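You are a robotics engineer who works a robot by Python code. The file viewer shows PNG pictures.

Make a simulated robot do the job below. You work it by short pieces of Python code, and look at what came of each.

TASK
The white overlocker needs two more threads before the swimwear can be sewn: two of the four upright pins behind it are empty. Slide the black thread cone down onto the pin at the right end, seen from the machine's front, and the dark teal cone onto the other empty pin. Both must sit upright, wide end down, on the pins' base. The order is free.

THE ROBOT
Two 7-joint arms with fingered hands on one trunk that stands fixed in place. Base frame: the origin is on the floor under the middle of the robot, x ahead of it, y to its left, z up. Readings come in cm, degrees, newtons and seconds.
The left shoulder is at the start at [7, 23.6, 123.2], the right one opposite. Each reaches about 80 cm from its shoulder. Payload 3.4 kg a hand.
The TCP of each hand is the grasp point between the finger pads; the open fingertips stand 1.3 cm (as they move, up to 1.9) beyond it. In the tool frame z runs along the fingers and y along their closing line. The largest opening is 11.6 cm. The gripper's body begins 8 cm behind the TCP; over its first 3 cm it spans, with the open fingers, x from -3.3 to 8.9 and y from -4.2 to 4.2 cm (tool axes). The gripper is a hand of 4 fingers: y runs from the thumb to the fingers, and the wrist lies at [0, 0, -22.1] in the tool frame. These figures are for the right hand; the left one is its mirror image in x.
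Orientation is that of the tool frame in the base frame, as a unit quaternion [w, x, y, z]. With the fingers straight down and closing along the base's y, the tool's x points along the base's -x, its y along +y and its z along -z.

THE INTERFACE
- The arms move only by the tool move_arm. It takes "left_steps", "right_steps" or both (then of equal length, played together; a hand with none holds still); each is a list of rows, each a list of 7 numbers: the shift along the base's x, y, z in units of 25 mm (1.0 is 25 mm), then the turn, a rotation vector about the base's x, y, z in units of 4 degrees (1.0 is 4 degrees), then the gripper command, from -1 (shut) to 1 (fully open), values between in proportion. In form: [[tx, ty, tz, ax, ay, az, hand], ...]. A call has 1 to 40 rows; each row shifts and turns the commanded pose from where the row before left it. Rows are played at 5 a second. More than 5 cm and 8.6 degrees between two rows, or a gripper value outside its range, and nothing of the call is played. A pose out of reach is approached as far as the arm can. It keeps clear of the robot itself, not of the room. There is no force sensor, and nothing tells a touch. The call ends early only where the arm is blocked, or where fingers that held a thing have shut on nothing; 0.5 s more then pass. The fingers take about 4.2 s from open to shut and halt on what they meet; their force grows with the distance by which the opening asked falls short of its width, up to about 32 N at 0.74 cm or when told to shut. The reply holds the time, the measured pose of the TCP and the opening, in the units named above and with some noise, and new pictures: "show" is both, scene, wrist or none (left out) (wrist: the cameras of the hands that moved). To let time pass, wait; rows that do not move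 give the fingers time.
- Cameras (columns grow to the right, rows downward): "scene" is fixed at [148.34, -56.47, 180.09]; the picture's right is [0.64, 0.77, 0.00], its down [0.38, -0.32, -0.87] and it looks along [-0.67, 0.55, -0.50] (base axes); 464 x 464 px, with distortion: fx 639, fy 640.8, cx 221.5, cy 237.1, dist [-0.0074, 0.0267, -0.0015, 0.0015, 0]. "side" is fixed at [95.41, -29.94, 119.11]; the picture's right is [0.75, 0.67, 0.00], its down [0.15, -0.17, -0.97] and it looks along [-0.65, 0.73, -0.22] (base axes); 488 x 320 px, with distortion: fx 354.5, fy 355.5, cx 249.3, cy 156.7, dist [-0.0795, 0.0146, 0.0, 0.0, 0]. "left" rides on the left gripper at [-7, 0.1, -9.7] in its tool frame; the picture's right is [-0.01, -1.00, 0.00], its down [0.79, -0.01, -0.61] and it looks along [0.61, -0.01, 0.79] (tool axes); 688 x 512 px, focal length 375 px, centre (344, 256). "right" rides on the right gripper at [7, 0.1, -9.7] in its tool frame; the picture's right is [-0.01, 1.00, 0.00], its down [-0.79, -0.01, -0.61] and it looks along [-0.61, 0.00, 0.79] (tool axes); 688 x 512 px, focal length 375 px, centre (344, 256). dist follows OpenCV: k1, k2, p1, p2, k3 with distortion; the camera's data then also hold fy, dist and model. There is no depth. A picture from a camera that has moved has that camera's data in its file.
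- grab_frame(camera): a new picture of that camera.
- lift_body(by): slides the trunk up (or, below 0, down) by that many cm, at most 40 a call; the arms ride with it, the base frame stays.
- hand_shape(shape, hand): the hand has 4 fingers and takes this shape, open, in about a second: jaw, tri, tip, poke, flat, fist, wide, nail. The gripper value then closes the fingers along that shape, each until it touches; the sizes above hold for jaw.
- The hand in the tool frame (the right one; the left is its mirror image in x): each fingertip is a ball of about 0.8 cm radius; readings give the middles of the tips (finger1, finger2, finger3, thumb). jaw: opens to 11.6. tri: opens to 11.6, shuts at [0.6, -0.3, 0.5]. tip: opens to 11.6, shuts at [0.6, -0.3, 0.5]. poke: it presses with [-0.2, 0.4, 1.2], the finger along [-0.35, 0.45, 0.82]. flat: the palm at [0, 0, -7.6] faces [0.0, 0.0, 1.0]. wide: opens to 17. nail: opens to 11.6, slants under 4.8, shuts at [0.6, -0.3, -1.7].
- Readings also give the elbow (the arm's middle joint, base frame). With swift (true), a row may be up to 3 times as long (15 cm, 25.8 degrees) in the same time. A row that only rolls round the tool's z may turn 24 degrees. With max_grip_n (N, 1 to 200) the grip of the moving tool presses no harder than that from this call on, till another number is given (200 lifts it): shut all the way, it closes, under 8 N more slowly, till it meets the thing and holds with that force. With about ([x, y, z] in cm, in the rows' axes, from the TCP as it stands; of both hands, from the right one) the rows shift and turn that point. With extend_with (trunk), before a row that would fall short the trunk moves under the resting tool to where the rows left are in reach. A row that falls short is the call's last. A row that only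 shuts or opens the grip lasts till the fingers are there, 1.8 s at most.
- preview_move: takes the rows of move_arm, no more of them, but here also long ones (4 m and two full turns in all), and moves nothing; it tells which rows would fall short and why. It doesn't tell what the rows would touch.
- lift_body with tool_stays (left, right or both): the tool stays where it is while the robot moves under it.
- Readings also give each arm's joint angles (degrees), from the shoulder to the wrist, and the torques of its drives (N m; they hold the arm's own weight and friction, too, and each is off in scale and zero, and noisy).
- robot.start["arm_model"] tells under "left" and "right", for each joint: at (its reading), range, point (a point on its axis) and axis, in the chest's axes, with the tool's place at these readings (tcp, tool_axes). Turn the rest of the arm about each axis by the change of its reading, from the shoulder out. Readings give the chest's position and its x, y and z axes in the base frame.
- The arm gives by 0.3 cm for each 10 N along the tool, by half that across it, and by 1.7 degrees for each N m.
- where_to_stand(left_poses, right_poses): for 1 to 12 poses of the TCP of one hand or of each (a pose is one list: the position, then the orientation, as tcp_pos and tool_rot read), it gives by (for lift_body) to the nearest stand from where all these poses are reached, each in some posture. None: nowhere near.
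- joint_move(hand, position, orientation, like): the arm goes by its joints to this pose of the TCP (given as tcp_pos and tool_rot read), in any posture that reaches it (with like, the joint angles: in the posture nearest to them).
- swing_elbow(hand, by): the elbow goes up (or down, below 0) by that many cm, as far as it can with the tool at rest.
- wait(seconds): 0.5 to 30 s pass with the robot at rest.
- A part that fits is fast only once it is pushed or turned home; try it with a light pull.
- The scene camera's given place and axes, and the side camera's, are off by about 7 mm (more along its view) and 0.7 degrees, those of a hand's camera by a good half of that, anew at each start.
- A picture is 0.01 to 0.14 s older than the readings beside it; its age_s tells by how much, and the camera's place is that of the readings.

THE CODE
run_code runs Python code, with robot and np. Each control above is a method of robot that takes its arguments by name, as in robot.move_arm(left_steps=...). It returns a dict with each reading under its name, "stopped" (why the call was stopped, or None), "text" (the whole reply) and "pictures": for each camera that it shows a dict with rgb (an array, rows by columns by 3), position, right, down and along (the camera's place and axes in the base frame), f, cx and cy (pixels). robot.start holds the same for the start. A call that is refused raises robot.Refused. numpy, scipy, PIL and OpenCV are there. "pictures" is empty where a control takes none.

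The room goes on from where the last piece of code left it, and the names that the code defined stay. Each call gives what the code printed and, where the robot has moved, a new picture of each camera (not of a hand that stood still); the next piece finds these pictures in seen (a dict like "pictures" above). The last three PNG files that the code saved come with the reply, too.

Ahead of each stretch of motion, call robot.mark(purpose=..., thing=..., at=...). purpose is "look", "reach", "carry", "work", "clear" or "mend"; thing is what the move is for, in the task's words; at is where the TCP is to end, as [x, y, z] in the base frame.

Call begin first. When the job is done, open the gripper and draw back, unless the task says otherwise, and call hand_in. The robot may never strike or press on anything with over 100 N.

Request:
begin()

```text
The code runs in /workdir/runs/start0.
clock: 0.0
left_tcp_pos: [30.93, 41.44, 123.76]
left_tool_rot: [0.0, -0.001, 1.0, 0.0]
left_width: 11.59
left_shape: jaw
left_fingertips: [[-1.89, 6.57, 0.53], [1.87, 6.57, 0.5], [1.97, -6.65, 0.48], [-1.9, -6.68, 0.55]]
left_joint angles: [30.8, 120.2, -4.1, 111.3, 126.1, -105.5, 107.0]
left_joint torques: [4.23, 10.13, 3.97, -4.16, -0.04, 0.02, 0.05]
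left_elbow: [2.47, 47.18, 136.57]
right_tcp_pos: [47.1, 5.14, 118.56]
right_tool_rot: [-0.001, 0.0, 1.0, -0.001]
right_width: 11.6
right_shape: jaw
right_fingertips: [[1.92, 6.6, 0.48], [-1.95, 6.56, 0.52], [-1.91, -6.59, 0.56], [1.95, -6.64, 0.39]]
right_joint angles: [97.7, -3.4, -65.0, 63.3, 85.8, -115.3, -22.6]
right_joint torques: [13.56, 0.69, 5.11, 0.53, 0.02, 0.03, -0.01]
right_elbow: [33.71, -19.24, 127.73]
trunk travel left (down, up): [-73.8, 20.2]
chest position: [0.21, 0.15, 123.27]
chest axes: [[1.0, 0.0004, -0.0021], [-0.0004, 1.0, -0.0017], [0.0021, 0.0017, 1.0]]
at 0 s; pictures: scene, right, left, side
```

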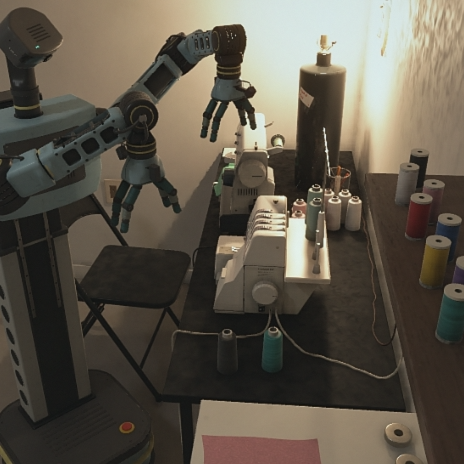

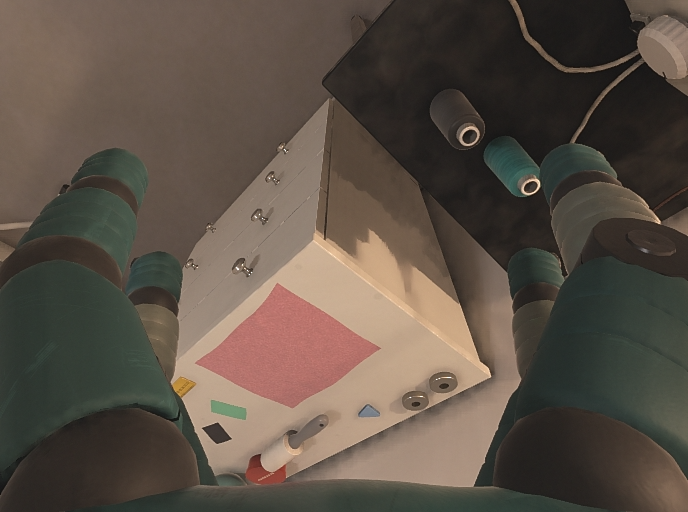

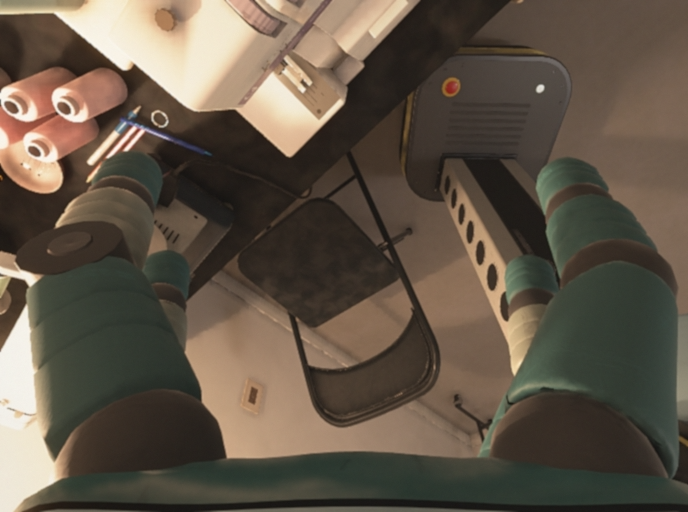

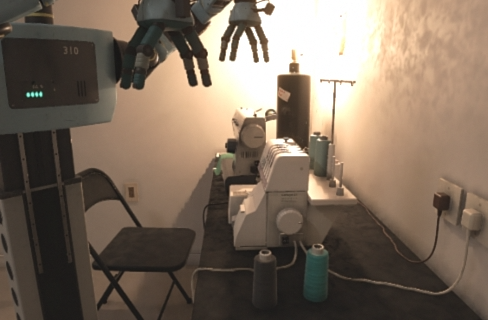

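```python
from PIL import Image
import cv2, json
S=robot.start
print(S.keys())
for k,p in S['pictures'].items():
    print(k,{a:(b if a!='rgb' else b.shape) for a,b in p.items()})
print(json.dumps(S['arm_model'],default=lambda o:np.asarray(o).tolist()))
def crop(p,box,sc,name,gamma=1.0):
    im=p['rgb'] if isinstance(p,dict) else p
    x0,y0,x1,y1=box
    c=im[y0:y1,x0:x1].astype(np.float32)
    c=cv2.resize(c,None,fx=sc,fy=sc,interpolation=cv2.INTER_CUBIC)
    c=(255*(np.clip(c,0,255)/255)**gamma).astype(np.uint8)
    Image.fromarray(c).save(name)
P=S['pictures']
crop(P['scene'],(200,110,400,390),4,'a.png',0.7)
crop(P['side'],(220,60,400,320),4,'b.png',0.7)
crop(P['right'],(400,0,688,260),3,'c.png',0.7)
```

```text
dict_keys(['stopped', 'text', 'clock', 'left_tcp_pos', 'left_tool_rot', 'left_width', 'left_shape', 'left_fingertips', 'left_joint angles', 'left_joint torques', 'left_elbow', 'right_tcp_pos', 'right_tool_rot', 'right_width', 'right_shape', 'right_fingertips', 'right_joint angles', 'right_joint torques', 'right_elbow', 'trunk travel left (down, up)', 'chest position', 'chest axes', 'pictures', 'arm_model'])
scene {'position': array([148.34, -56.47, 180.09]), 'right': array([0.6365, 0.7713, 0.    ]), 'down': array([ 0.3828, -0.3159, -0.8681]), 'along': array([-0.6696,  0.5525, -0.4963]), 'f': 639.0, 'cx': 221.5, 'cy': 237.1, 'fy': 640.8, 'dist': array([-0.0074,  0.0267, -0.0015,  0.0015,  0.    ]), 'model': 'radial', 'age_s': 0.028, 'rgb': (464, 464, 3)}
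right {'position': array([ 40.26,   5.05, 128.36]), 'right': array([ 0.0083,  1.    , -0.0017]), 'down': array([ 0.7956, -0.0055,  0.6057]), 'along': array([ 0.6057, -0.0064, -0.7956]), 'f': 375.3, 'cx': 344.0, 'cy': 256.0, 'age_s': 0.023, 'rgb': (512, 688, 3)}
left {'position': array([ 38.13,  41.51, 133.44]), 'right': array([ 1.020e-02, -9.999e-01,  2.000e-04]), 'down': array([-0.793 , -0.0079,  0.6093]), 'along': array([-0.6092, -0.0064, -0.793 ]), 'f': 375.3, 'cx': 344.0, 'cy': 256.0, 'age_s': 0.037, 'rgb': (512, 688, 3)}
side {'position': array([ 95.41, -29.94, 119.11]), 'right': array([0.7468, 0.665 , 0.    ]), 'down': array([ 0.1484, -0.1667, -0.9748]), 'along': array([-0.6482,  0.728 , -0.2231]), 'f': 354.5, 'cx': 249.3, 'cy': 156.7, 'fy': 355.5, 'dist': array([-0.0795,  0.0146,  0.    ,  0.    ,  0.    ]), 'model': 'radial', 'age_s': 0.024, 'rgb': (320, 488, 3)}
{"left": {"at": [30.79, 120.21, -4.09, 111.33, 126.13, -105.55, 106.98], "range": [[-66.0, 170.0], [-23.0, 147.0], [-147.0, 147.0], [2.0, 144.0], [-164.0, 164.0], [-115.0, 115.0], [-172.0, 172.0]], "point": [[6.74, 16.71, 0.05], [6.74, 23.4, 0.06], [4.61, 30.48, 3.62], [2.21, 47.11, 13.23], [11.39, 46.72, 17.49], [30.39, 40.91, 23.07], [30.41, 40.93, 17.57]], "axis": [[0.0, -1.0, -0.0017], [0.858, -0.0009, 0.5137], [0.2585, -0.8635, -0.4332], [0.3816, 0.5032, -0.7753], [-0.9207, 0.2814, -0.2705], [-0.2913, -0.9566, -0.0038], [-0.0035, -0.0029, 1.0]], "slides": [false, false, false, false, false, false, false], "tcp": [30.47, 40.98, 0.93], "tool_axes": [[-1.0, -0.0008, -0.0035], [-0.0008, 1.0, 0.0029], [0.0035, 0.0029, -1.0]]}, "right": {"at": [97.68, -3.4, -64.99, 63.3, 85.77, -115.27, -22.58], "range": [[-66.0, 170.0], [-23.0, 147.0], [-147.0, 147.0], [2.0, 144.0], [-164.0, 164.0], [-115.0, 115.0], [-172.0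, 172.0]], "point": [[6.74, -17.13, -0.01], [6.74, -23.82, -0.02], [14.85, -23.34, 1.1], [33.47, -19.61, 4.88], [39.5, -12.53, 8.87], [46.63, 4.69, 17.74], [46.65, 4.7, 12.24]], "axis": [[0.0, -1.0, -0.0017], [0.1358, 0.0017, -0.9907], [0.989, 0.059, 0.1356], [-0.0982, -0.4236, 0.9005], [0.3456, 0.8341, 0.43], [0.9234, -0.3837, 0.0022], [0.0034, 0.0024, -1.0]], "slides": [false, false, false, false, false, false, false], "tcp": [46.71, 4.74, -4.4], "tool_axes": [[-1.0, -0.0002, -0.0034], [-0.0002, 1.0, 0.0024], [0.0034, 0.0024, -1.0]]}}
at 0 s; pictures: a.png, b.png, c.png
```

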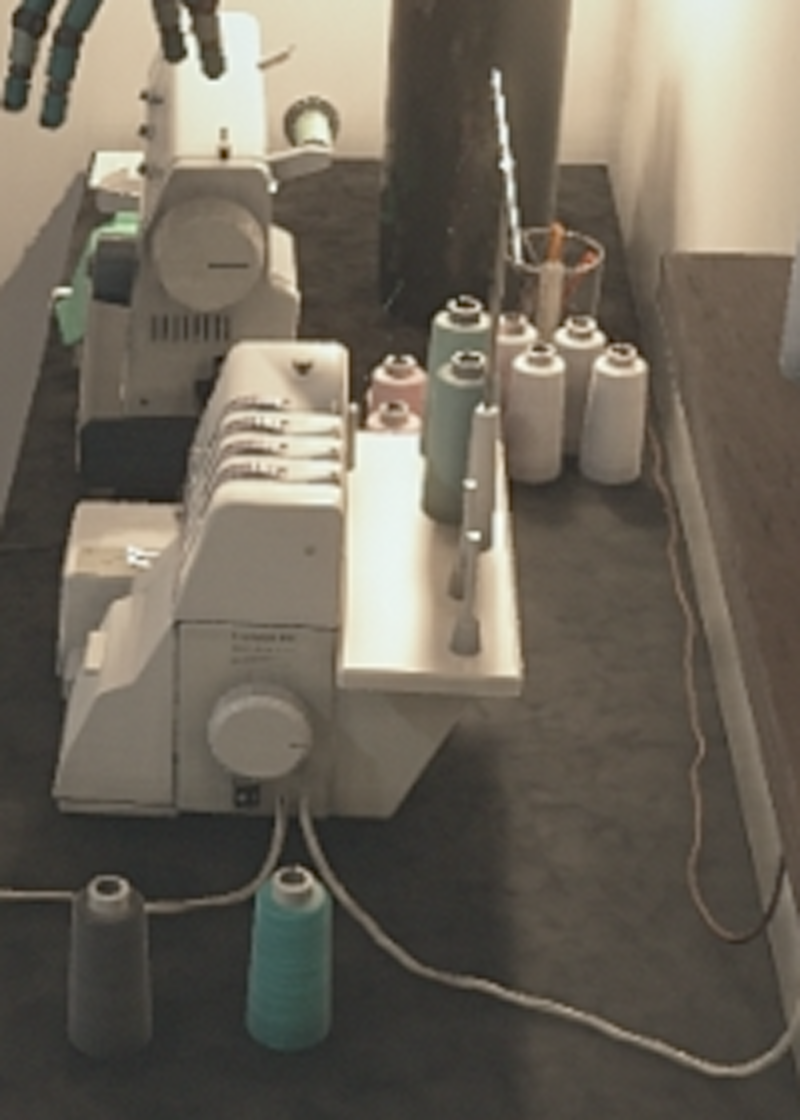

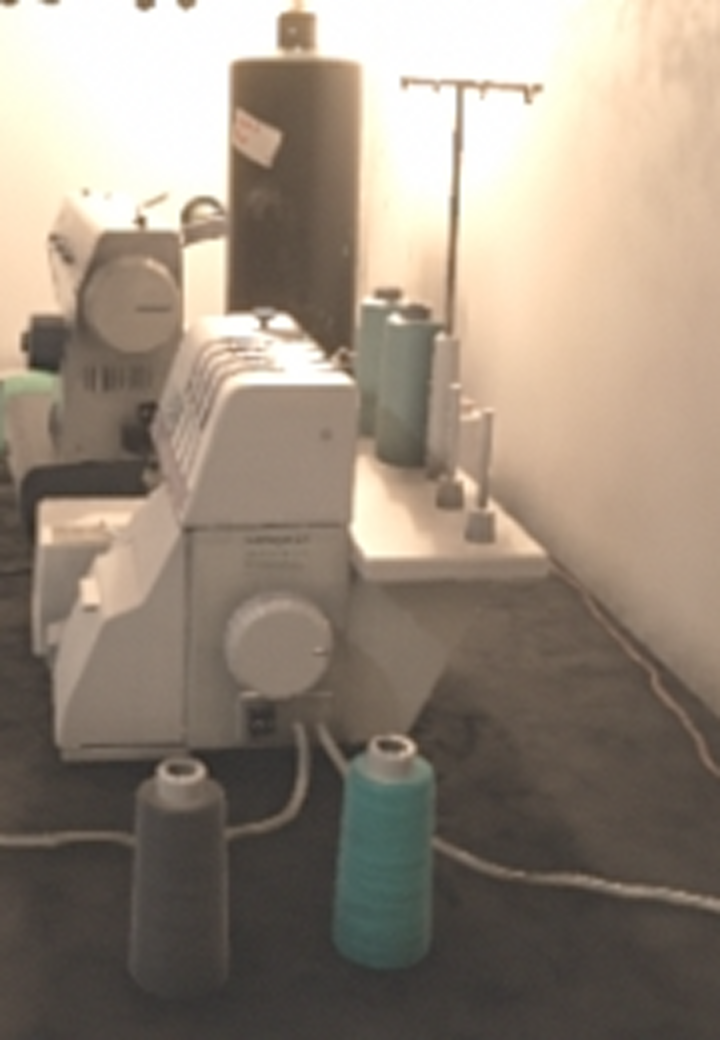

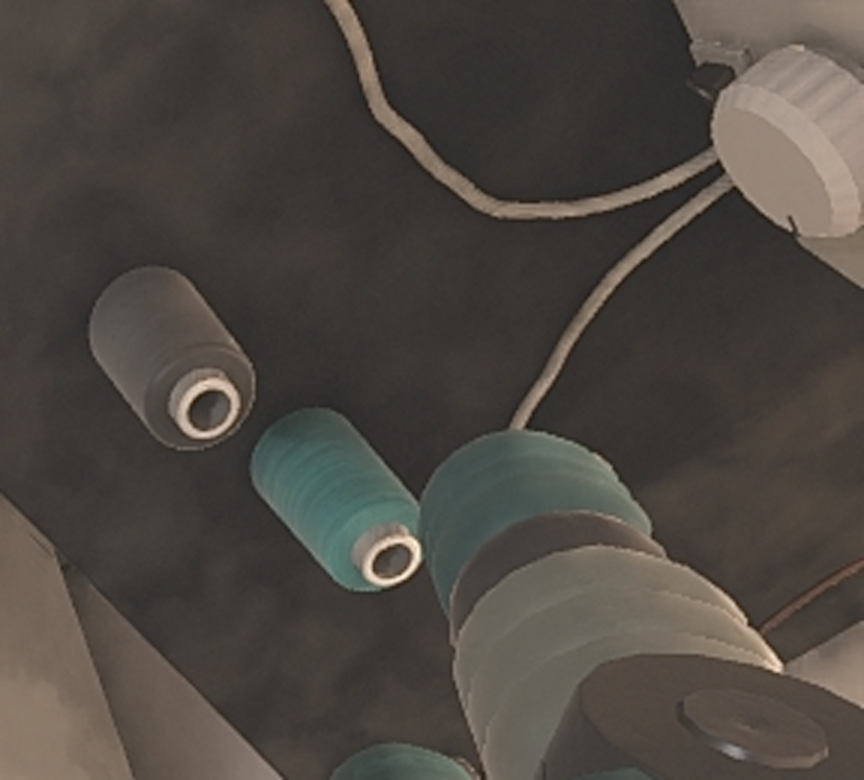

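```python
from scipy.spatial.transform import Rotation as Rot
from scipy.optimize import least_squares
np.set_printoptions(precision=2,suppress=True,linewidth=160)
def KD(p):
    K=np.array([[p['f'],0,p['cx']],[0,p.get('fy',p['f']),p['cy']],[0,0,1.]])
    return K,np.array(p.get('dist',np.zeros(5)),float)
def Rc(p):
    R=np.array([p['right'],p['down'],p['along']],float)
    u,s,v=np.linalg.svd(R); return u@v
def proj(p,X):
    X=np.atleast_2d(np.array(X,float)); K,D=KD(p)
    Xc=(X-p['position'])@Rc(p).T
    uv,_=cv2.projectPoints(Xc,np.zeros(3),np.zeros(3),K,D)
    return uv.reshape(-1,2)
def ray(p,uv):
    K,D=KD(p)
    n=cv2.undistortPoints(np.array(uv,float).reshape(1,1,2),K,D).ravel()
    d=Rc(p).T@np.array([n[0],n[1],1]); return np.array(p['position'],float),d/np.linalg.norm(d)
def atz(p,uv,z):
    o,d=ray(p,uv); return o+d*(z-o[2])/d[2]
def tri(obs):
    A=np.zeros((3,3));b=np.zeros(3)
    for p,uv in obs:
        o,d=ray(p,uv);M=np.eye(3)-np.outer(d,d);A+=M;b+=M@o
    X=np.linalg.solve(A,b)
    return X,[proj(p,X)[0]-uv for p,uv in obs]
def avg(cam,n=8):
    ps=[robot.grab_frame(camera=cam)['pictures'][cam] for i in range(n)]
    q=dict(ps[-1]); q['rgb']=np.mean([p['rgb'].astype(np.float32) for p in ps],0)
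    for k in ['position','right','down','along']: q[k]=np.mean([p[k] for p in ps],0)
    return q
A0={c:avg(c,10) for c in ['scene','side','right','left']}
def gcrop(p,box,sc,name,gamma=0.8,step=10,pts=None,stretch=False):
    im=p['rgb']; x0,y0,x1,y1=box
    c=im[y0:y1,x0:x1].astype(np.float32)
    c=cv2.resize(c,None,fx=sc,fy=sc,interpolation=cv2.INTER_CUBIC)
    if stretch: 
        lo,hi=np.percentile(c,[0.2,99.8]); c=(c-lo)/(hi-lo)*255
    c=np.ascontiguousarray((255*(np.clip(c,0,255)/255)**gamma).astype(np.uint8))
    for x in range(-(-x0//step)*step,x1,step):
        X=int((x-x0+.5)*sc); cv2.line(c,(X,0),(X,8),(255,255,0),1); cv2.putText(c,str(x),(X-12,20),0,0.4,(255,255,0),1)
    for y in range(-(-y0//step)*step,y1,step):
        Y=int((y-y0+.5)*sc); cv2.line(c,(0,Y),(8,Y),(255,255,0),1); cv2.putText(c,str(y),(10,Y+4),0,0.4,(255,255,0),1)
    if pts is not None:
        for u,v in pts:
            cv2.circle(c,(int(round((u-x0+.5)*sc)),int(round((v-y0+.5)*sc))),1,(255,0,0),-1)
    if name: Image.fromarray(c).save(name)
    return c
gcrop(A0['scene'],(275,175,345,295),9,'a.png')
gcrop(A0['side'],(300,120,370,215),11,'b.png')
def un(b,sc,x,y): return np.array([b[0]+x/sc-.5,b[1]+y/sc-.5])
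sc_=lambda x,y:un((200,110),4,x,y); sd_=lambda x,y:un((220,60),4,x,y); r_=lambda x,y:un((400,0),3,x,y)
s,d,r=A0['scene'],A0['side'],A0['right']
print('black top',tri([(s,sc_(109,886)),(d,sd_(181,768)),(r,r_(208,408))]))
print('teal top',tri([(s,sc_(293,877)),(d,sd_(392,745)),(r,r_(391,560))]))
print('black top',tri([(s,sc_(109,886)),(d,sd_(181,768))]))
print('teal top',tri([(s,sc_(293,877)),(d,sd_(392,745))]))
print('pin1 top',tri([(s,sc_(474,536)),(d,sd_(488,410))]))
print('pin2 top',tri([(s,sc_(470,484)),(d,sd_(455,385))]))
print('pin1 base',tri([(s,sc_(465,648)),(d,sd_(480,537))]))
print('corner',tri([(s,sc_(521,679)),(d,sd_(549,560))]))
print('cone3 top',tri([(s,sc_(467,358)),(d,sd_(416,307))]))
print('cone4 top',tri([(s,sc_(464,305)),(d,sd_(389,290))]))
print('bar',tri([(s,sc_(496,70)),(d,sd_(403,80))]),tri([(s,sc_(520,255)),(d,sd_(541,88))]))
```

```text
black top (array([55.78, 20.01, 85.44]), [array([-4.89,  1.68]), array([ 2.89, -0.23]), array([6.15, 1.87])])
teal top (array([62.28, 29.02, 85.41]), [array([-4.24,  2.15]), array([ 2.55, -0.27]), array([6.16, 1.48])])
black top (array([52.22, 24.09, 82.18]), [array([-1.34, -1.37]), array([1.68, 1.45])])
teal top (array([59.69, 32.85, 82.83]), [array([-0.5 , -0.74]), array([0.67, 0.77])])
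pin1 top (array([53.99, 53.38, 96.9 ]), [array([-0.99, -1.  ]), array([1.1 , 0.87])])
pin2 top (array([49.04, 58.16, 96.98]), [array([-1.26, -1.18]), array([1.33, 0.99])])
pin1 base (array([53.69, 53.86, 87.98]), [array([-0.81, -0.96]), array([0.93, 0.85])])
corner (array([58.22, 54.62, 87.33]), [array([-0.32, -0.42]), array([0.38, 0.38])])
cone3 top (array([ 41.05,  66.09, 100.69]), [array([-0.99, -0.81]), array([0.97, 0.64])])
cone4 top (array([ 34.85,  72.37, 100.63]), [array([-0.99, -0.76]), array([0.93, 0.58])])
bar (array([ 34.08,  74.6 , 117.79]), [array([-1.05, -0.68]), array([0.94, 0.51])]) (array([ 56.75,  52.25, 117.75]), [array([-0.66, -0.53]), array([0.71, 0.44])])
at 0 s; pictures: a.png, b.png
```

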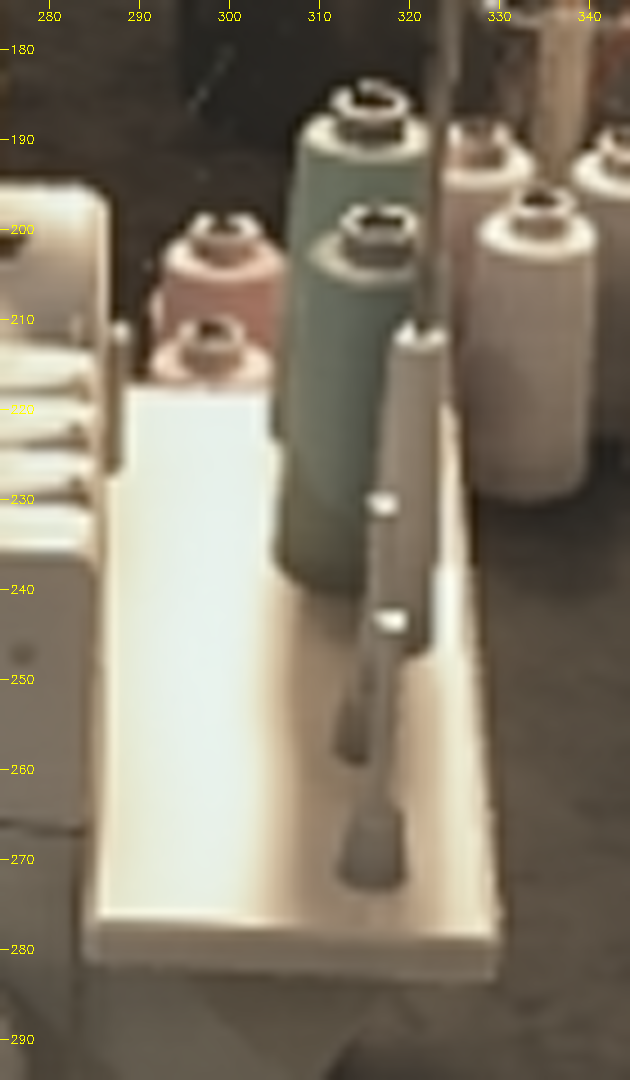

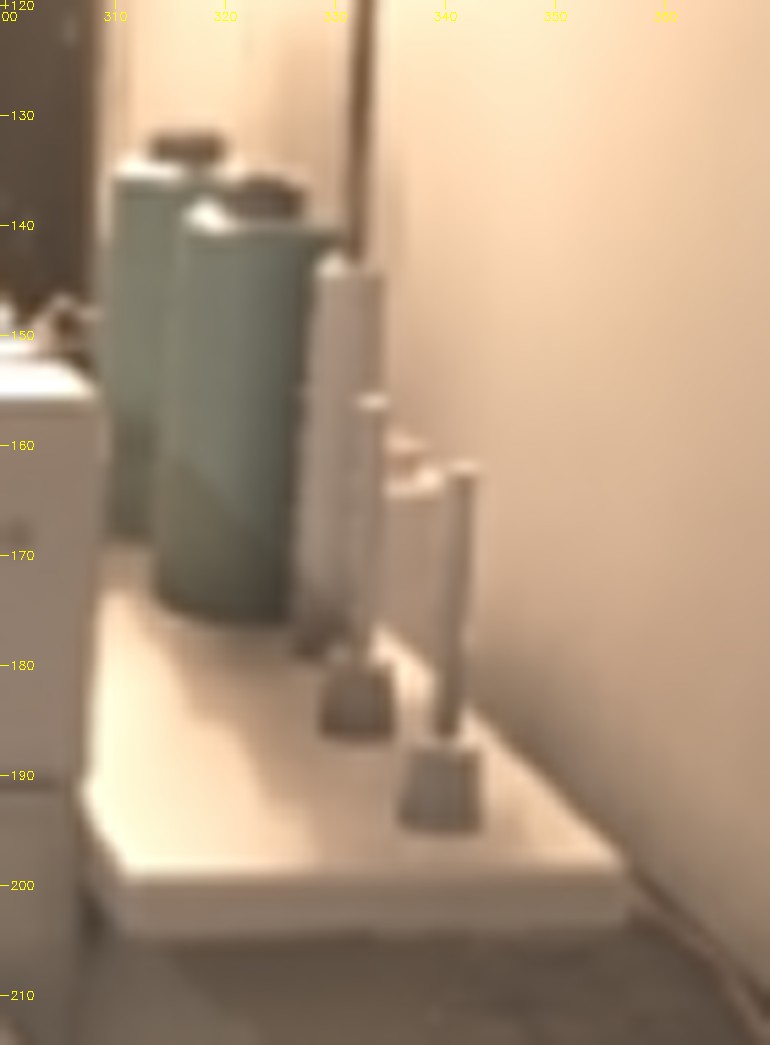

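```python
def Rq(q): return Rot.from_quat([q[1],q[2],q[3],q[0]]).as_matrix()
def qR(R):
    q=Rot.from_matrix(R).as_quat(); return [float(q[3]),float(q[0]),float(q[1]),float(q[2])]
def tips(S,h): return np.array(S[h+'_tcp_pos'])+np.array(S[h+'_fingertips'])@Rq(S[h+'_tool_rot']).T
T=np.vstack([tips(S,'right'),tips(S,'left')])
print(T);print(proj(s,T));print(proj(d,T))
c1=gcrop(s,(100,170,200,245),9,None,pts=proj(s,T),gamma=0.6)
c2=gcrop(s,(180,90,280,155),9,None,pts=proj(s,T),gamma=0.6)
Image.fromarray(np.vstack([c1,c2])).save('a.png')
c1=gcrop(d,(110,35,220,100),9,None,pts=proj(d,T),gamma=0.6)
c2=gcrop(d,(190,20,300,80),9,None,pts=proj(d,T),gamma=0.6)
Image.fromarray(np.vstack([c1,c2])).save('b.png')
gcrop(s,(0,0,464,464),3,'c.png',gamma=0.6,step=20)
```

```text
[[ 45.18  11.74 118.07]
 [ 49.05  11.7  118.02]
 [ 49.01  -1.45 118.01]
 [ 45.15  -1.5  118.19]
 [ 32.81  48.01 123.23]
 [ 29.05  48.01 123.26]
 [ 28.97  34.79 123.28]
 [ 32.84  34.76 123.21]]
[[160.91 203.57]
 [171.25 210.21]
 [117.61 229.5 ]
 [107.35 221.69]
 [249.15 127.66]
 [239.49 123.66]
 [199.01 135.19]
 [208.65 139.87]]
[[194.58  81.73]
 [208.92  82.2 ]
 [141.41  83.96]
 [127.45  82.57]
 [267.88  60.32]
 [257.4   60.57]
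 [223.36  58.91]
 [234.28  58.69]]
at 0 s; pictures: a.png, b.png, c.png
```

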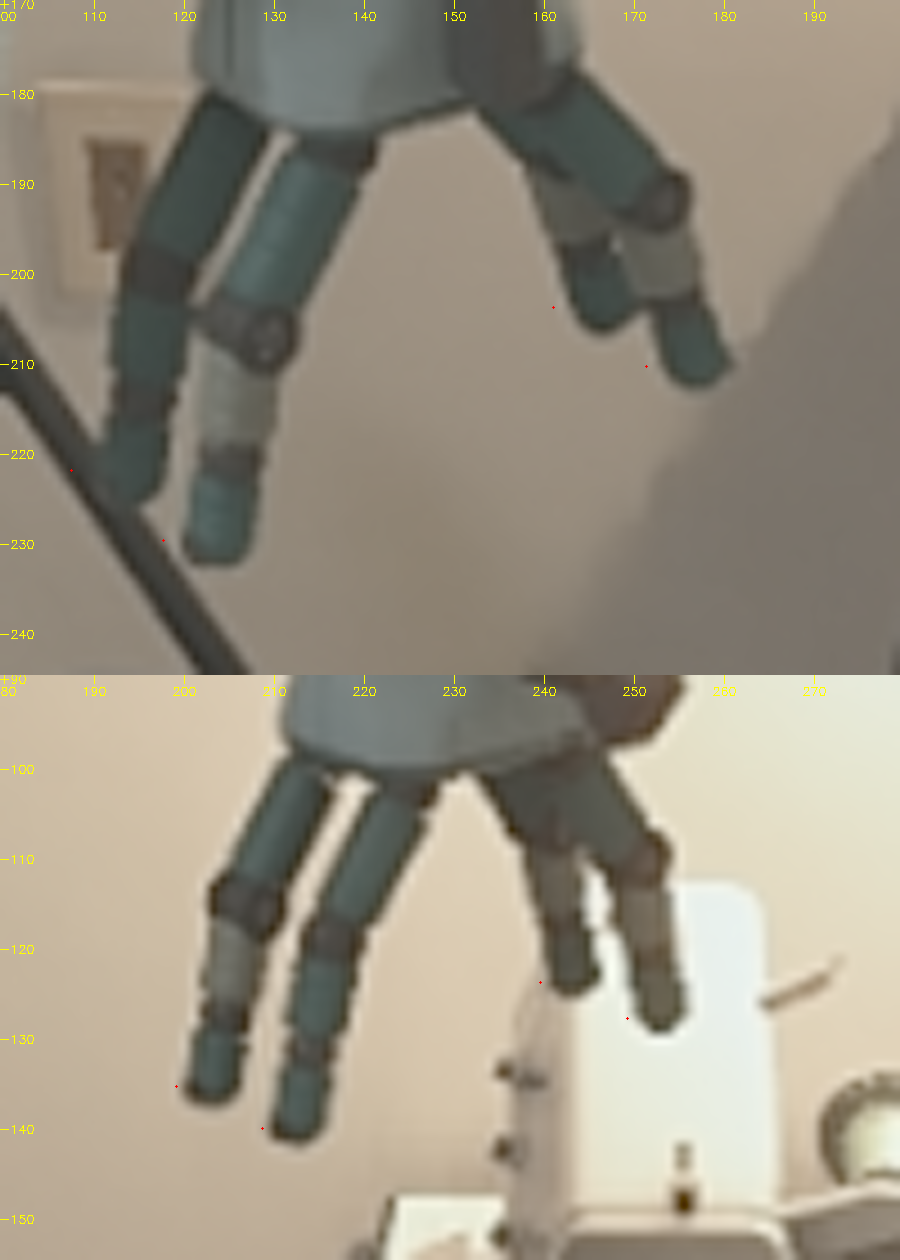

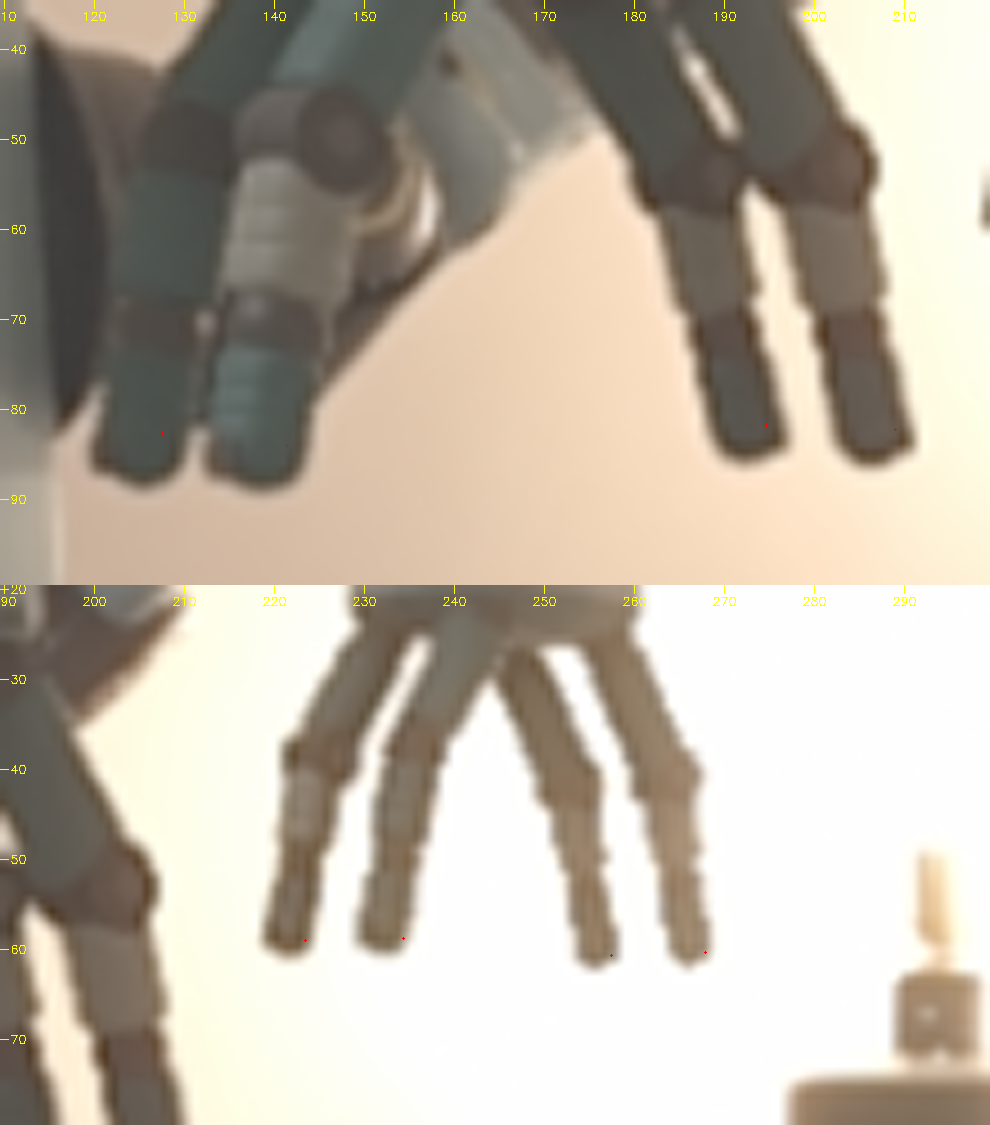

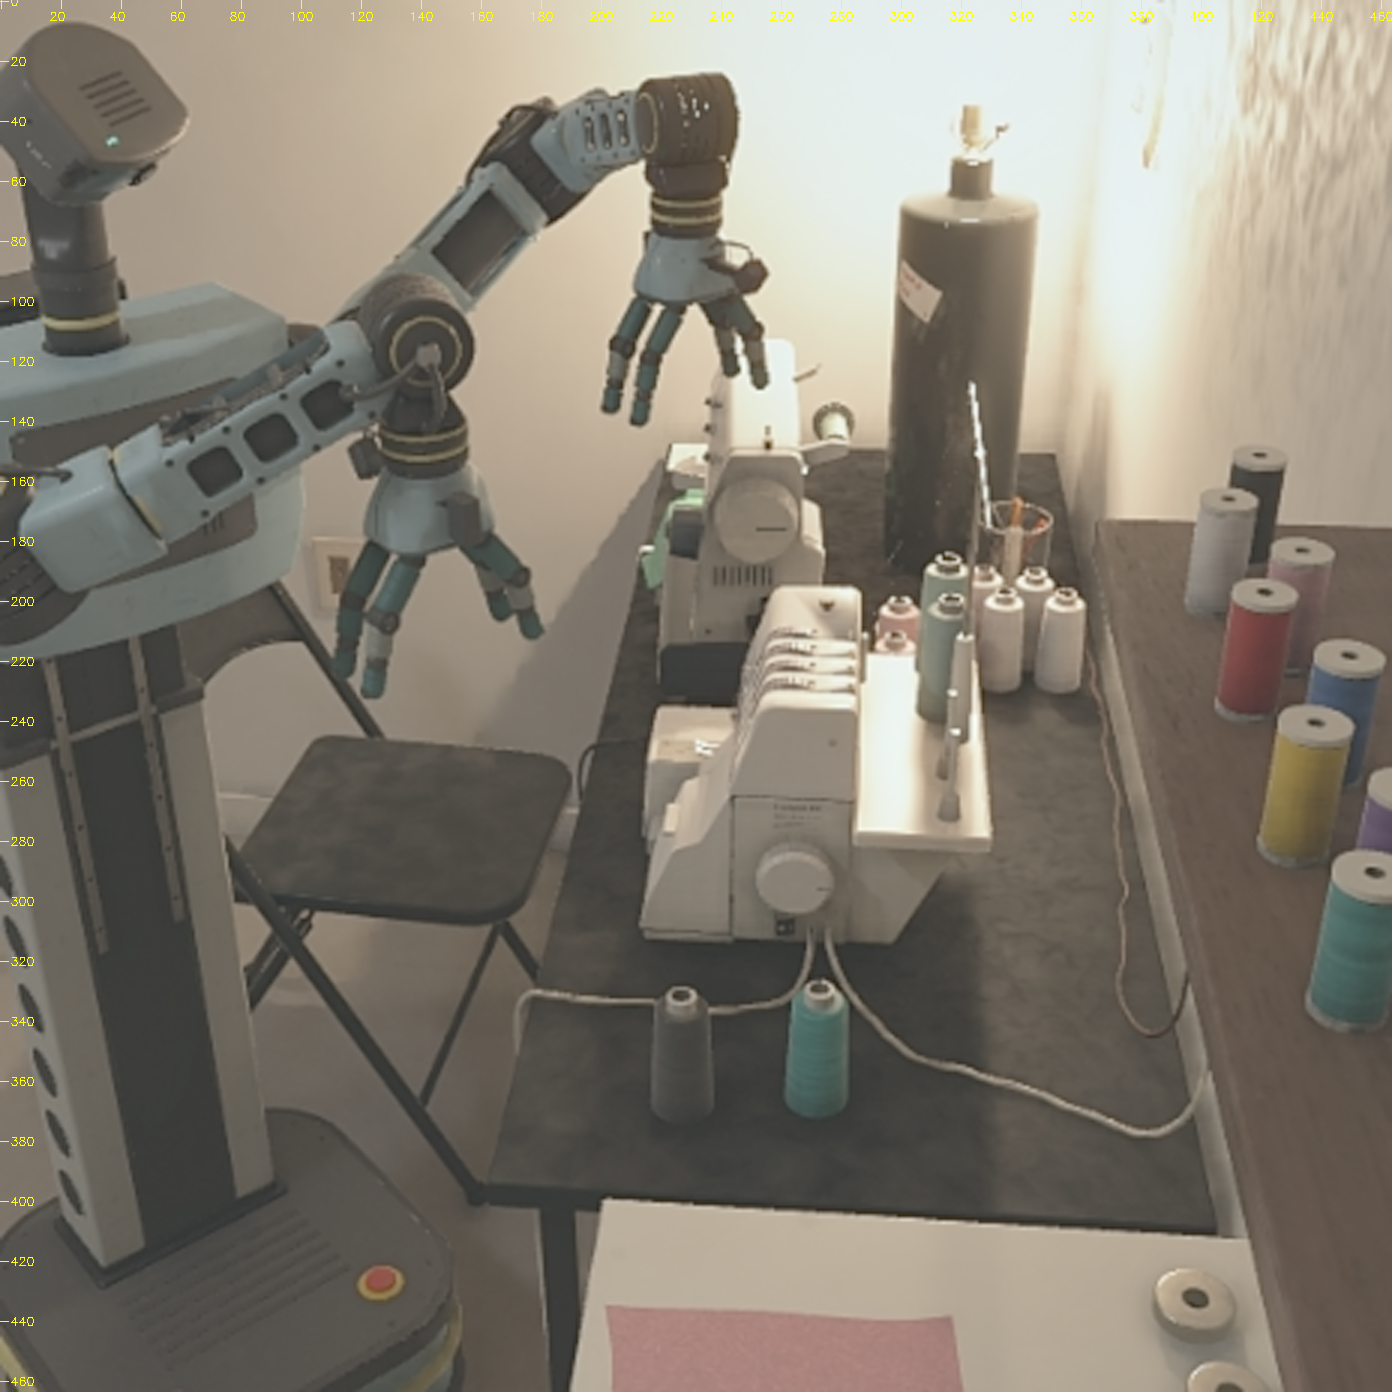

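```python
l=A0['left']
gcrop(r,(0,0,688,512),2,'a.png',gamma=0.7,step=20,pts=proj(r,T[:4]))
gcrop(l,(0,0,688,512),2,'b.png',gamma=0.7,step=20,pts=proj(l,T[4:]))
gcrop(d,(0,0,488,320),3,'c.png',gamma=0.7,step=20)
```

```text
at 0 s; pictures: a.png, b.png, c.png
```

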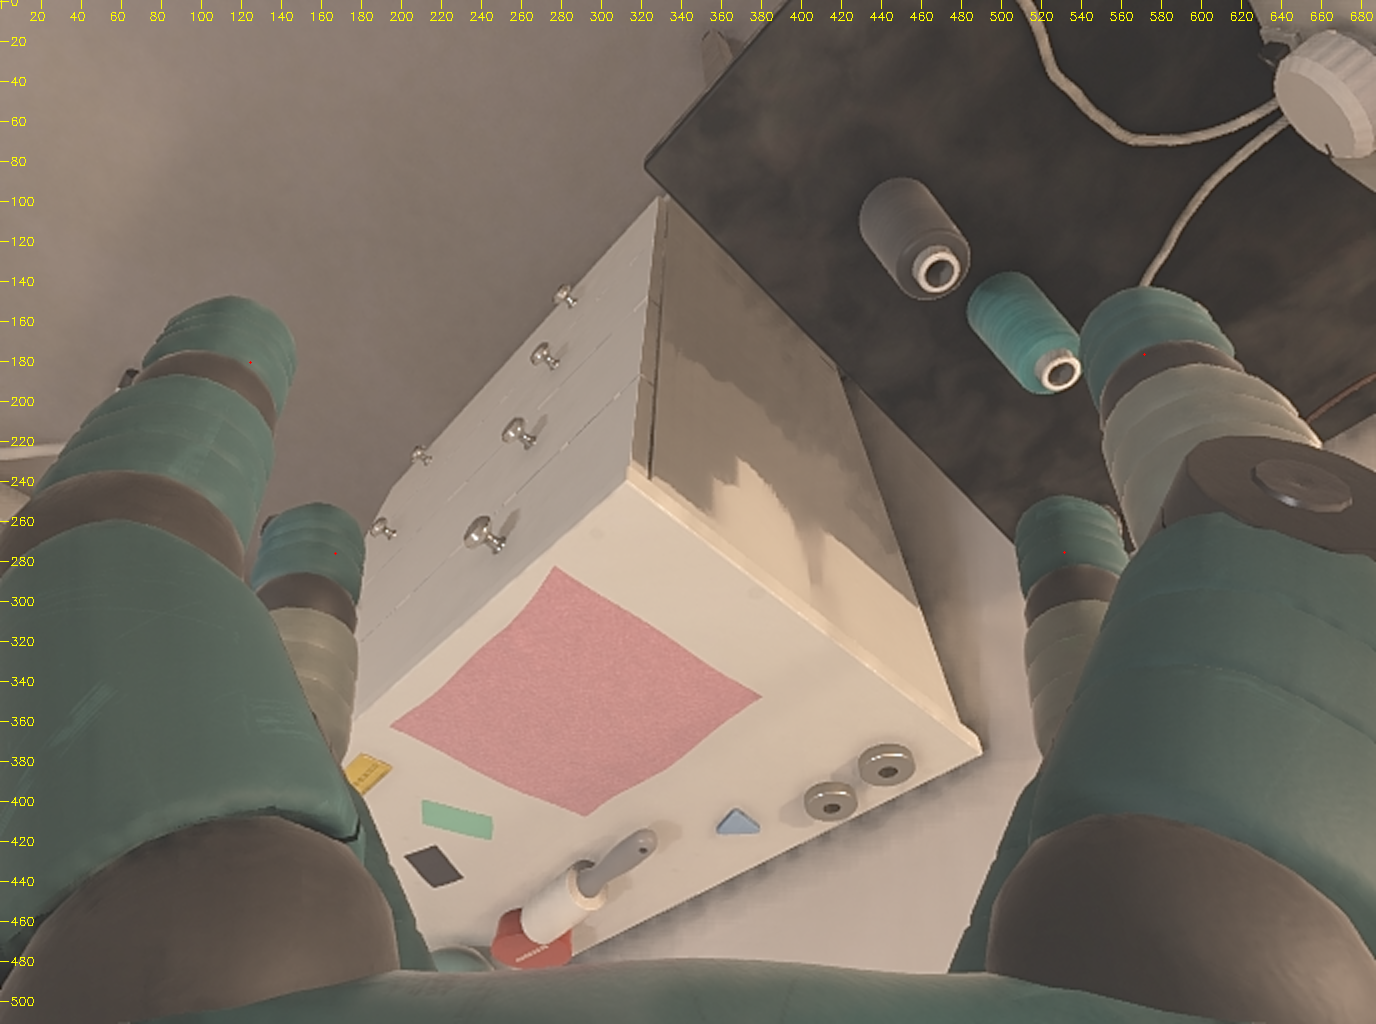

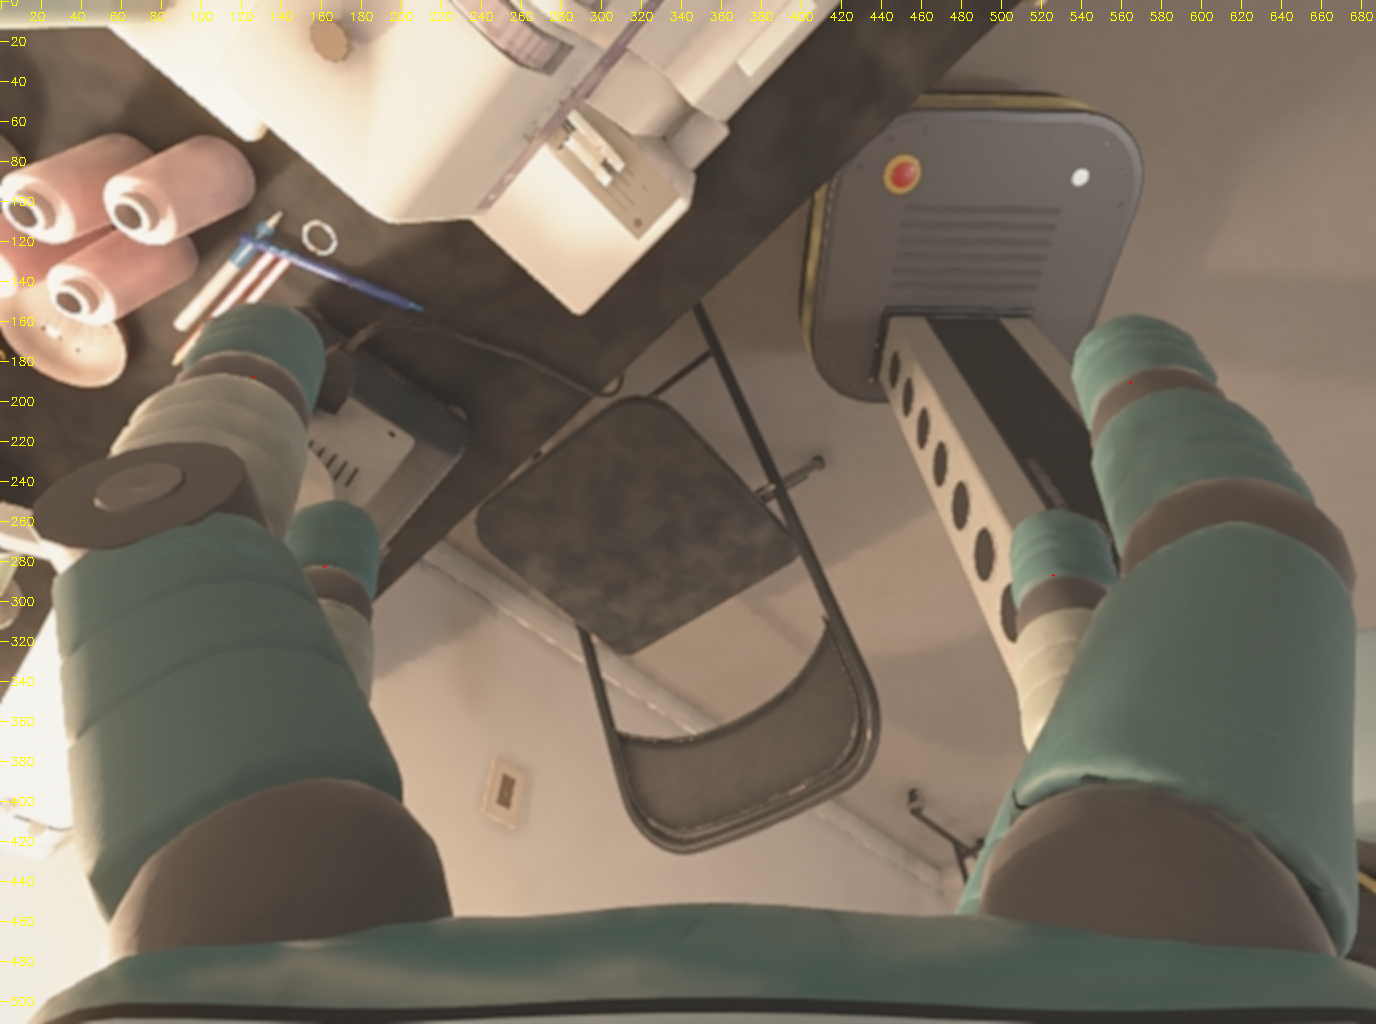

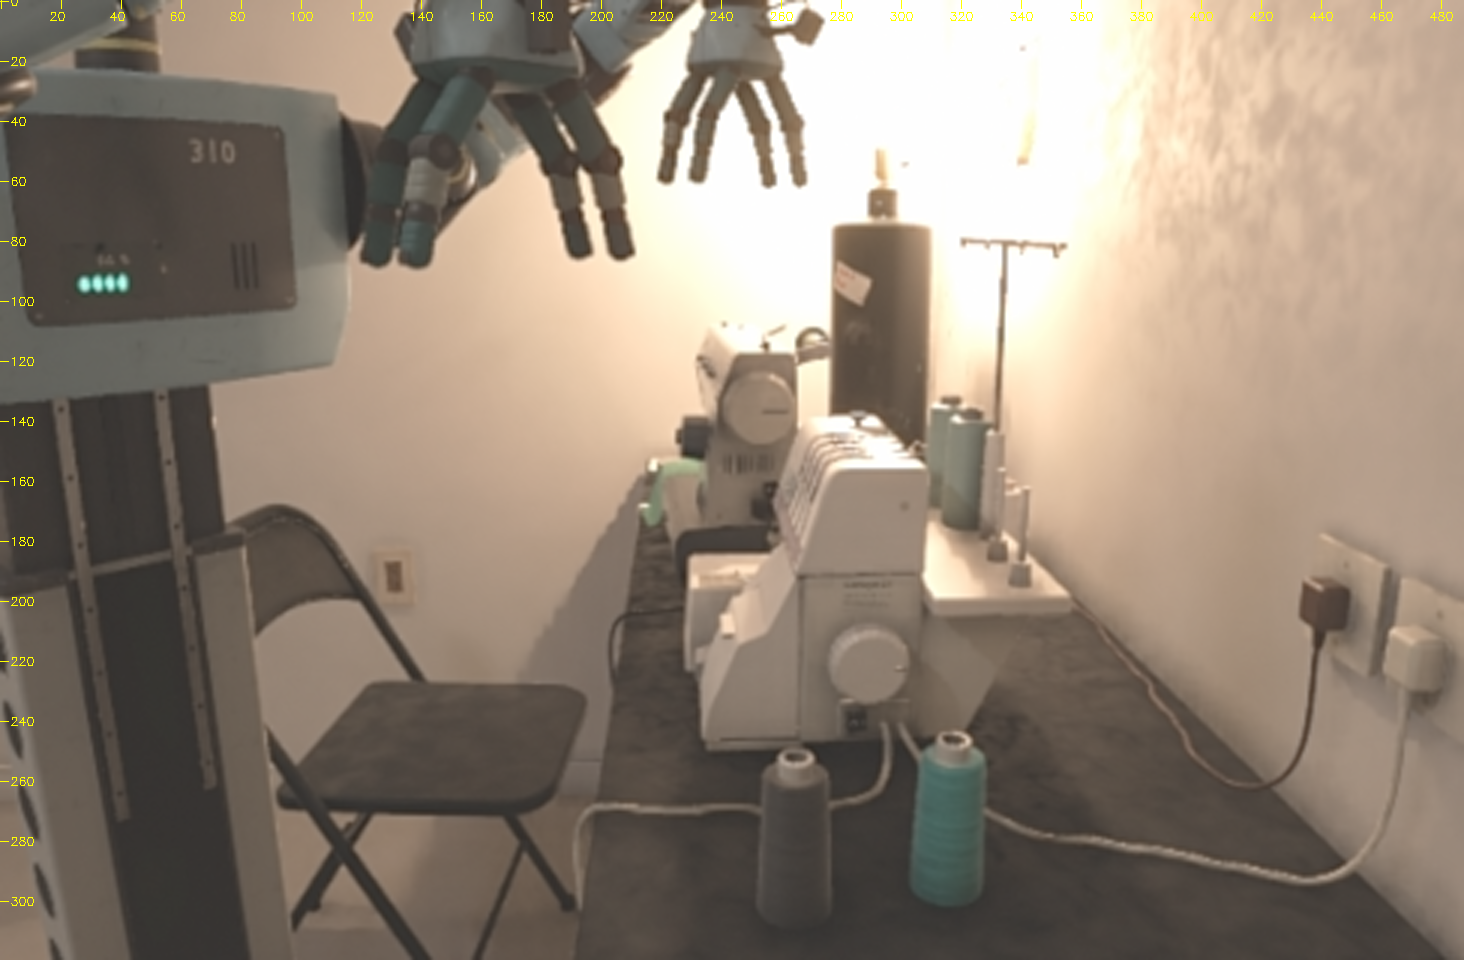

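```python
V={'s0':('scene',s),'d0':('side',d),'r0':('right',r),'l0':('left',l)}
known=[]
for X,uv in zip(T,[(166.3,202.9),(176.7,209.2),(123.6,228.7),(113.7,221.6),(253.0,126.4),(243.1,122.4),(203.2,134.4),(212.8,138.7)]): known.append(('s0',X,uv,0.6))
for X,uv in zip(T,[(192.3,81.8),(206.3,82.1),(138.6,84),(125.3,83.7),(265.9,59.6),(255.6,59.8),(221.6,58.3),(232.0,58.1)]): known.append(('d0',X,uv,0.6))
OB={
'black':{'s0':sc_(109,886),'d0':sd_(181,768),'r0':r_(208,408)},
'teal':{'s0':sc_(293,877),'d0':sd_(392,745),'r0':r_(391,560)},
'pin1':{'s0':(318,243.4),'d0':(341.6,162)},
'pin2':{'s0':(317.1,230.4),'d0':(333.4,156)},
'pin1b':{'s0':(315.7,271.3),'d0':(339.5,194.2)},
'pin2b':{'s0':(314.9,257.7),'d0':(331.9,185.9)},
'corner':{'s0':(329.8,278.8),'d0':(356.6,198.7)},
'cone3':{'s0':(316.6,198.7),'d0':(323.5,136.3)},
'cone4':{'s0':(315.7,185.5),'d0':(316.6,132)},
'barL':{'s0':sc_(496,70),'d0':sd_(403,80)},
'barR':{'s0':sc_(520,255),'d0':sd_(541,88)},
'post':{'s0':(321.2,211.6),'d0':(331.5,143.5)},
'red':{'s0':(126.3,426.3),'l0':(451,87)},
'sock':{'s0':(112.5,191.5),'d0':(131,191.5),'l0':(253,395.3)},
'dress':{'s0':(201,399.3),'r0':(313.3,240)},
'cl1':{'s0':(201.7,434.8),'r0':(277,283)},
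'cl2':{'s0':(317,438.5),'r0':(380.7,348)},
'ring':{'s0':(398,432.3),'r0':(443.5,385.7)},
'tcorner':{'s0':(161.5,393),'r0':(322.5,83)},
'knob':{'s0':(275.3,199.5),'d0':(285.7,137.5),'l0':(165.3,19.5)},
'mark':{'s0':(276.5,295.7),'d0':(301.5,222.7),'r0':(664.3,76)},
'pk1':{'s0':(298,211),'l0':(64,105)},
'pk2':{'s0':(299.3,199.5),'l0':(35,149.5)},
'bed':{'s0':(218.7,235),'d0':(229.5,184.3),'l0':(289,157)},
}
SIG={'tcorner':2,'bed':1.5,'dress':1.5,'mark':1.2,'knob':1,'sock':1,'red':1}
CAMS=['scene','side','right','left']
CO={c:np.zeros(6) for c in CAMS}
def corr(cam,p,co=None):
    x=(CO if co is None else co)[cam]; q=dict(p); R=Rc(p)
    q['position']=np.array(p['position'])+R.T@x[:3]
    R2=Rot.from_rotvec(np.radians(x[3:])).as_matrix()@R
    q['right'],q['down'],q['along']=R2; return q
extra=lambda PT:[ (PT['black'][2]-PT['teal'][2])/0.05,(PT['pin1'][2]-PT['pin2'][2])/0.05,*((PT['pin1']-PT['pin1b'])[:2]/0.03),*((PT['pin2']-PT['pin2b'])[:2]/0.03),(PT['pin1b'][2]-PT['pin2b'][2])/0.05,(PT['pin1b'][2]-PT['corner'][2])/0.1,(PT['barL'][2]-PT['barR'][2])/0.1,(PT['cl1'][2]-PT['cl2'][2])/0.1]
def BA(verbose=True):
    global CO,PT
    names=list(OB)
    hv=[v for v in V if V[v][0] in('right','left')]
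    X0=[tri([(corr(*V[v]),np.array(uv)) for v,uv in OB[n].items()])[0] for n in names]
    x0=np.concatenate([CO[c] for c in CAMS]+X0+[np.zeros(6*len(hv))])
    def unpack(x):
        co={c:x[6*i:6*i+6] for i,c in enumerate(CAMS)}
        pt={n:x[24+3*i:27+3*i] for i,n in enumerate(names)}
        o=24+3*len(names)
        dv={v:x[o+6*i:o+6*i+6] for i,v in enumerate(hv)}
        cv={v:corr(V[v][0],V[v][1],{V[v][0]:co[V[v][0]]+dv.get(v,0)}) for v in V}
        return co,pt,dv,cv
    def f(x):
        co,pt,dv,cv=unpack(x); res=[]
        for c in CAMS:
            res+=list(co[c]/(np.array([.45,.45,.7,.45,.45,.45]) if c in('scene','side') else np.array([.25,.25,.35,.25,.25,.25])))
        for v in hv: res+=list(dv[v]/np.array([.03,.03,.03,.06,.06,.06]))
        for v in V:
            L=[(X,uv,sg) for vv,X,uv,sg in known if vv==v]+[(pt[n],OB[n][v],SIG.get(n,0.6)) for n in names if v in OB[n]]
            if L: res+=list(((proj(cv[v],[a[0] for a in L])-np.array([a[1] for a in L]))/np.array([a[2] for a in L])[:,None]).ravel())
        res+=extra(pt)
        return np.array(res)
    o=least_squares(f,x0,loss='soft_l1',f_scale=2)
    CO,PT,dv,cv=unpack(o.x)
    sd=np.sqrt(np.diag(np.linalg.inv(o.jac.T@o.jac)))
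    if verbose:
        print('cost',o.cost)
        for i,c in enumerate(CAMS): print(c,CO[c],sd[6*i:6*i+6])
        for i,n in enumerate(names): print(n,PT[n],sd[24+3*i:27+3*i],{v:np.round(proj(cv[v],PT[n])[0]-uv,1).tolist() for v,uv in OB[n].items()})
    return cv
cv=BA()
```

```text
cost 10.841103479207835
scene [-0.28  0.13 -0.94  0.1   0.36 -0.71] [0.33 0.31 0.44 0.12 0.13 0.15]
side [ 0.28 -0.22  0.09  0.21 -0.04 -0.19] [0.19 0.16 0.25 0.12 0.14 0.19]
right [ 0.16  0.19  0.11 -0.04 -0.03 -0.2 ] [0.21 0.23 0.26 0.21 0.21 0.2 ]
left [ 0.01 -0.01 -0.05 -0.05 -0.07  0.03] [0.22 0.22 0.27 0.19 0.2  0.21]
black [55.79 19.51 85.52] [0.23 0.23 0.24] {'s0': [-0.2, -0.1], 'd0': [-0.1, 0.2], 'r0': [0.1, 0.1]}
teal [62.32 28.4  85.52] [0.22 0.28 0.24] {'s0': [0.0, 0.0], 'd0': [-0.2, 0.0], 'r0': [0.0, 0.1]}
pin1 [55.65 50.09 97.79] [0.27 0.38 0.22] {'s0': [-0.1, -0.1], 'd0': [-0.2, 0.2]}
pin2 [50.82 54.88 97.79] [0.29 0.4  0.22] {'s0': [-0.2, -0.2], 'd0': [0.1, 0.1]}
pin1b [55.65 50.09 89.31] [0.27 0.38 0.25] {'s0': [0.2, 0.1], 'd0': [0.0, 0.0]}
pin2b [50.81 54.88 89.31] [0.29 0.4  0.25] {'s0': [0.1, -0.0], 'd0': [0.0, 0.2]}
corner [60.37 50.16 89.28] [0.29 0.43 0.26] {'s0': [-0.1, 0.2], 'd0': [0.1, -0.4]}
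cone3 [ 42.69  63.21 101.21] [0.46 0.62 0.3 ] {'s0': [0.2, 0.1], 'd0': [-0.2, -0.1]}
cone4 [ 36.56  69.4  101.12] [0.52 0.69 0.32] {'s0': [0.2, 0.1], 'd0': [-0.2, -0.1]}
barL [ 35.48  72.28 117.76] [0.41 0.54 0.17] {'s0': [0.2, 0.1], 'd0': [-0.3, -0.2]}
barR [ 57.8   50.15 117.77] [0.28 0.42 0.16] {'s0': [0.5, 0.4], 'd0': [-0.6, -0.3]}
post [47.08 60.37 99.95] [0.42 0.59 0.3 ] {'s0': [-0.0, -0.0], 'd0': [0.0, 0.0]}
red [12.94 12.1  24.8 ] [0.56 0.38 0.78] {'s0': [-0.1, -0.0], 'l0': [-0.1, -0.1]}
sock [-96.    75.76  49.32] [2.31 1.12 1.28] {'s0': [0.2, -0.5], 'd0': [-0.1, 0.5], 'l0': [0.1, -0.1]}
dress [69.98  0.7  85.87] [0.31 0.26 0.38] {'s0': [0.0, -0.0], 'r0': [-0.0, -0.0]}
cl1 [77.69 -5.19 86.03] [0.24 0.21 0.27] {'s0': [-0.2, -0.1], 'r0': [0.1, 0.2]}
cl2 [92.79 11.07 86.07] [0.25 0.25 0.27] {'s0': [0.1, 0.1], 'r0': [-0.0, -0.2]}
ring [102.35  23.12  87.27] [0.25 0.3  0.3 ] {'s0': [0.2, -0.2], 'r0': [-0.2, -0.1]}
tcorner [52.49  2.21 74.02] [0.34 0.31 0.64] {'s0': [0.4, -0.1], 'r0': [-0.2, -0.1]}
knob [ 35.03  54.57 101.01] [0.25 0.26 0.28] {'s0': [-0.5, -0.1], 'd0': [-0.1, 0.2], 'l0': [-0.1, -0.1]}
mark [50.27 41.02 82.83] [0.28 0.42 0.37] {'s0': [-0.8, 0.2], 'd0': [0.1, 0.4], 'r0': [0.3, 0.2]}
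pk1 [24.63 75.23 86.22] [0.37 0.47 0.44] {'s0': [0.0, -0.0], 'l0': [0.0, 0.0]}
pk2 [18.89 81.65 86.01] [0.46 0.58 0.5 ] {'s0': [-0.0, 0.0], 'l0': [-0.0, -0.0]}
bed [17.46 48.72 84.32] [0.42 0.33 0.49] {'s0': [0.6, -0.0], 'd0': [0.7, 0.3], 'l0': [0.4, 0.4]}
at 0 s; pictures: none, as the robot has not moved
```

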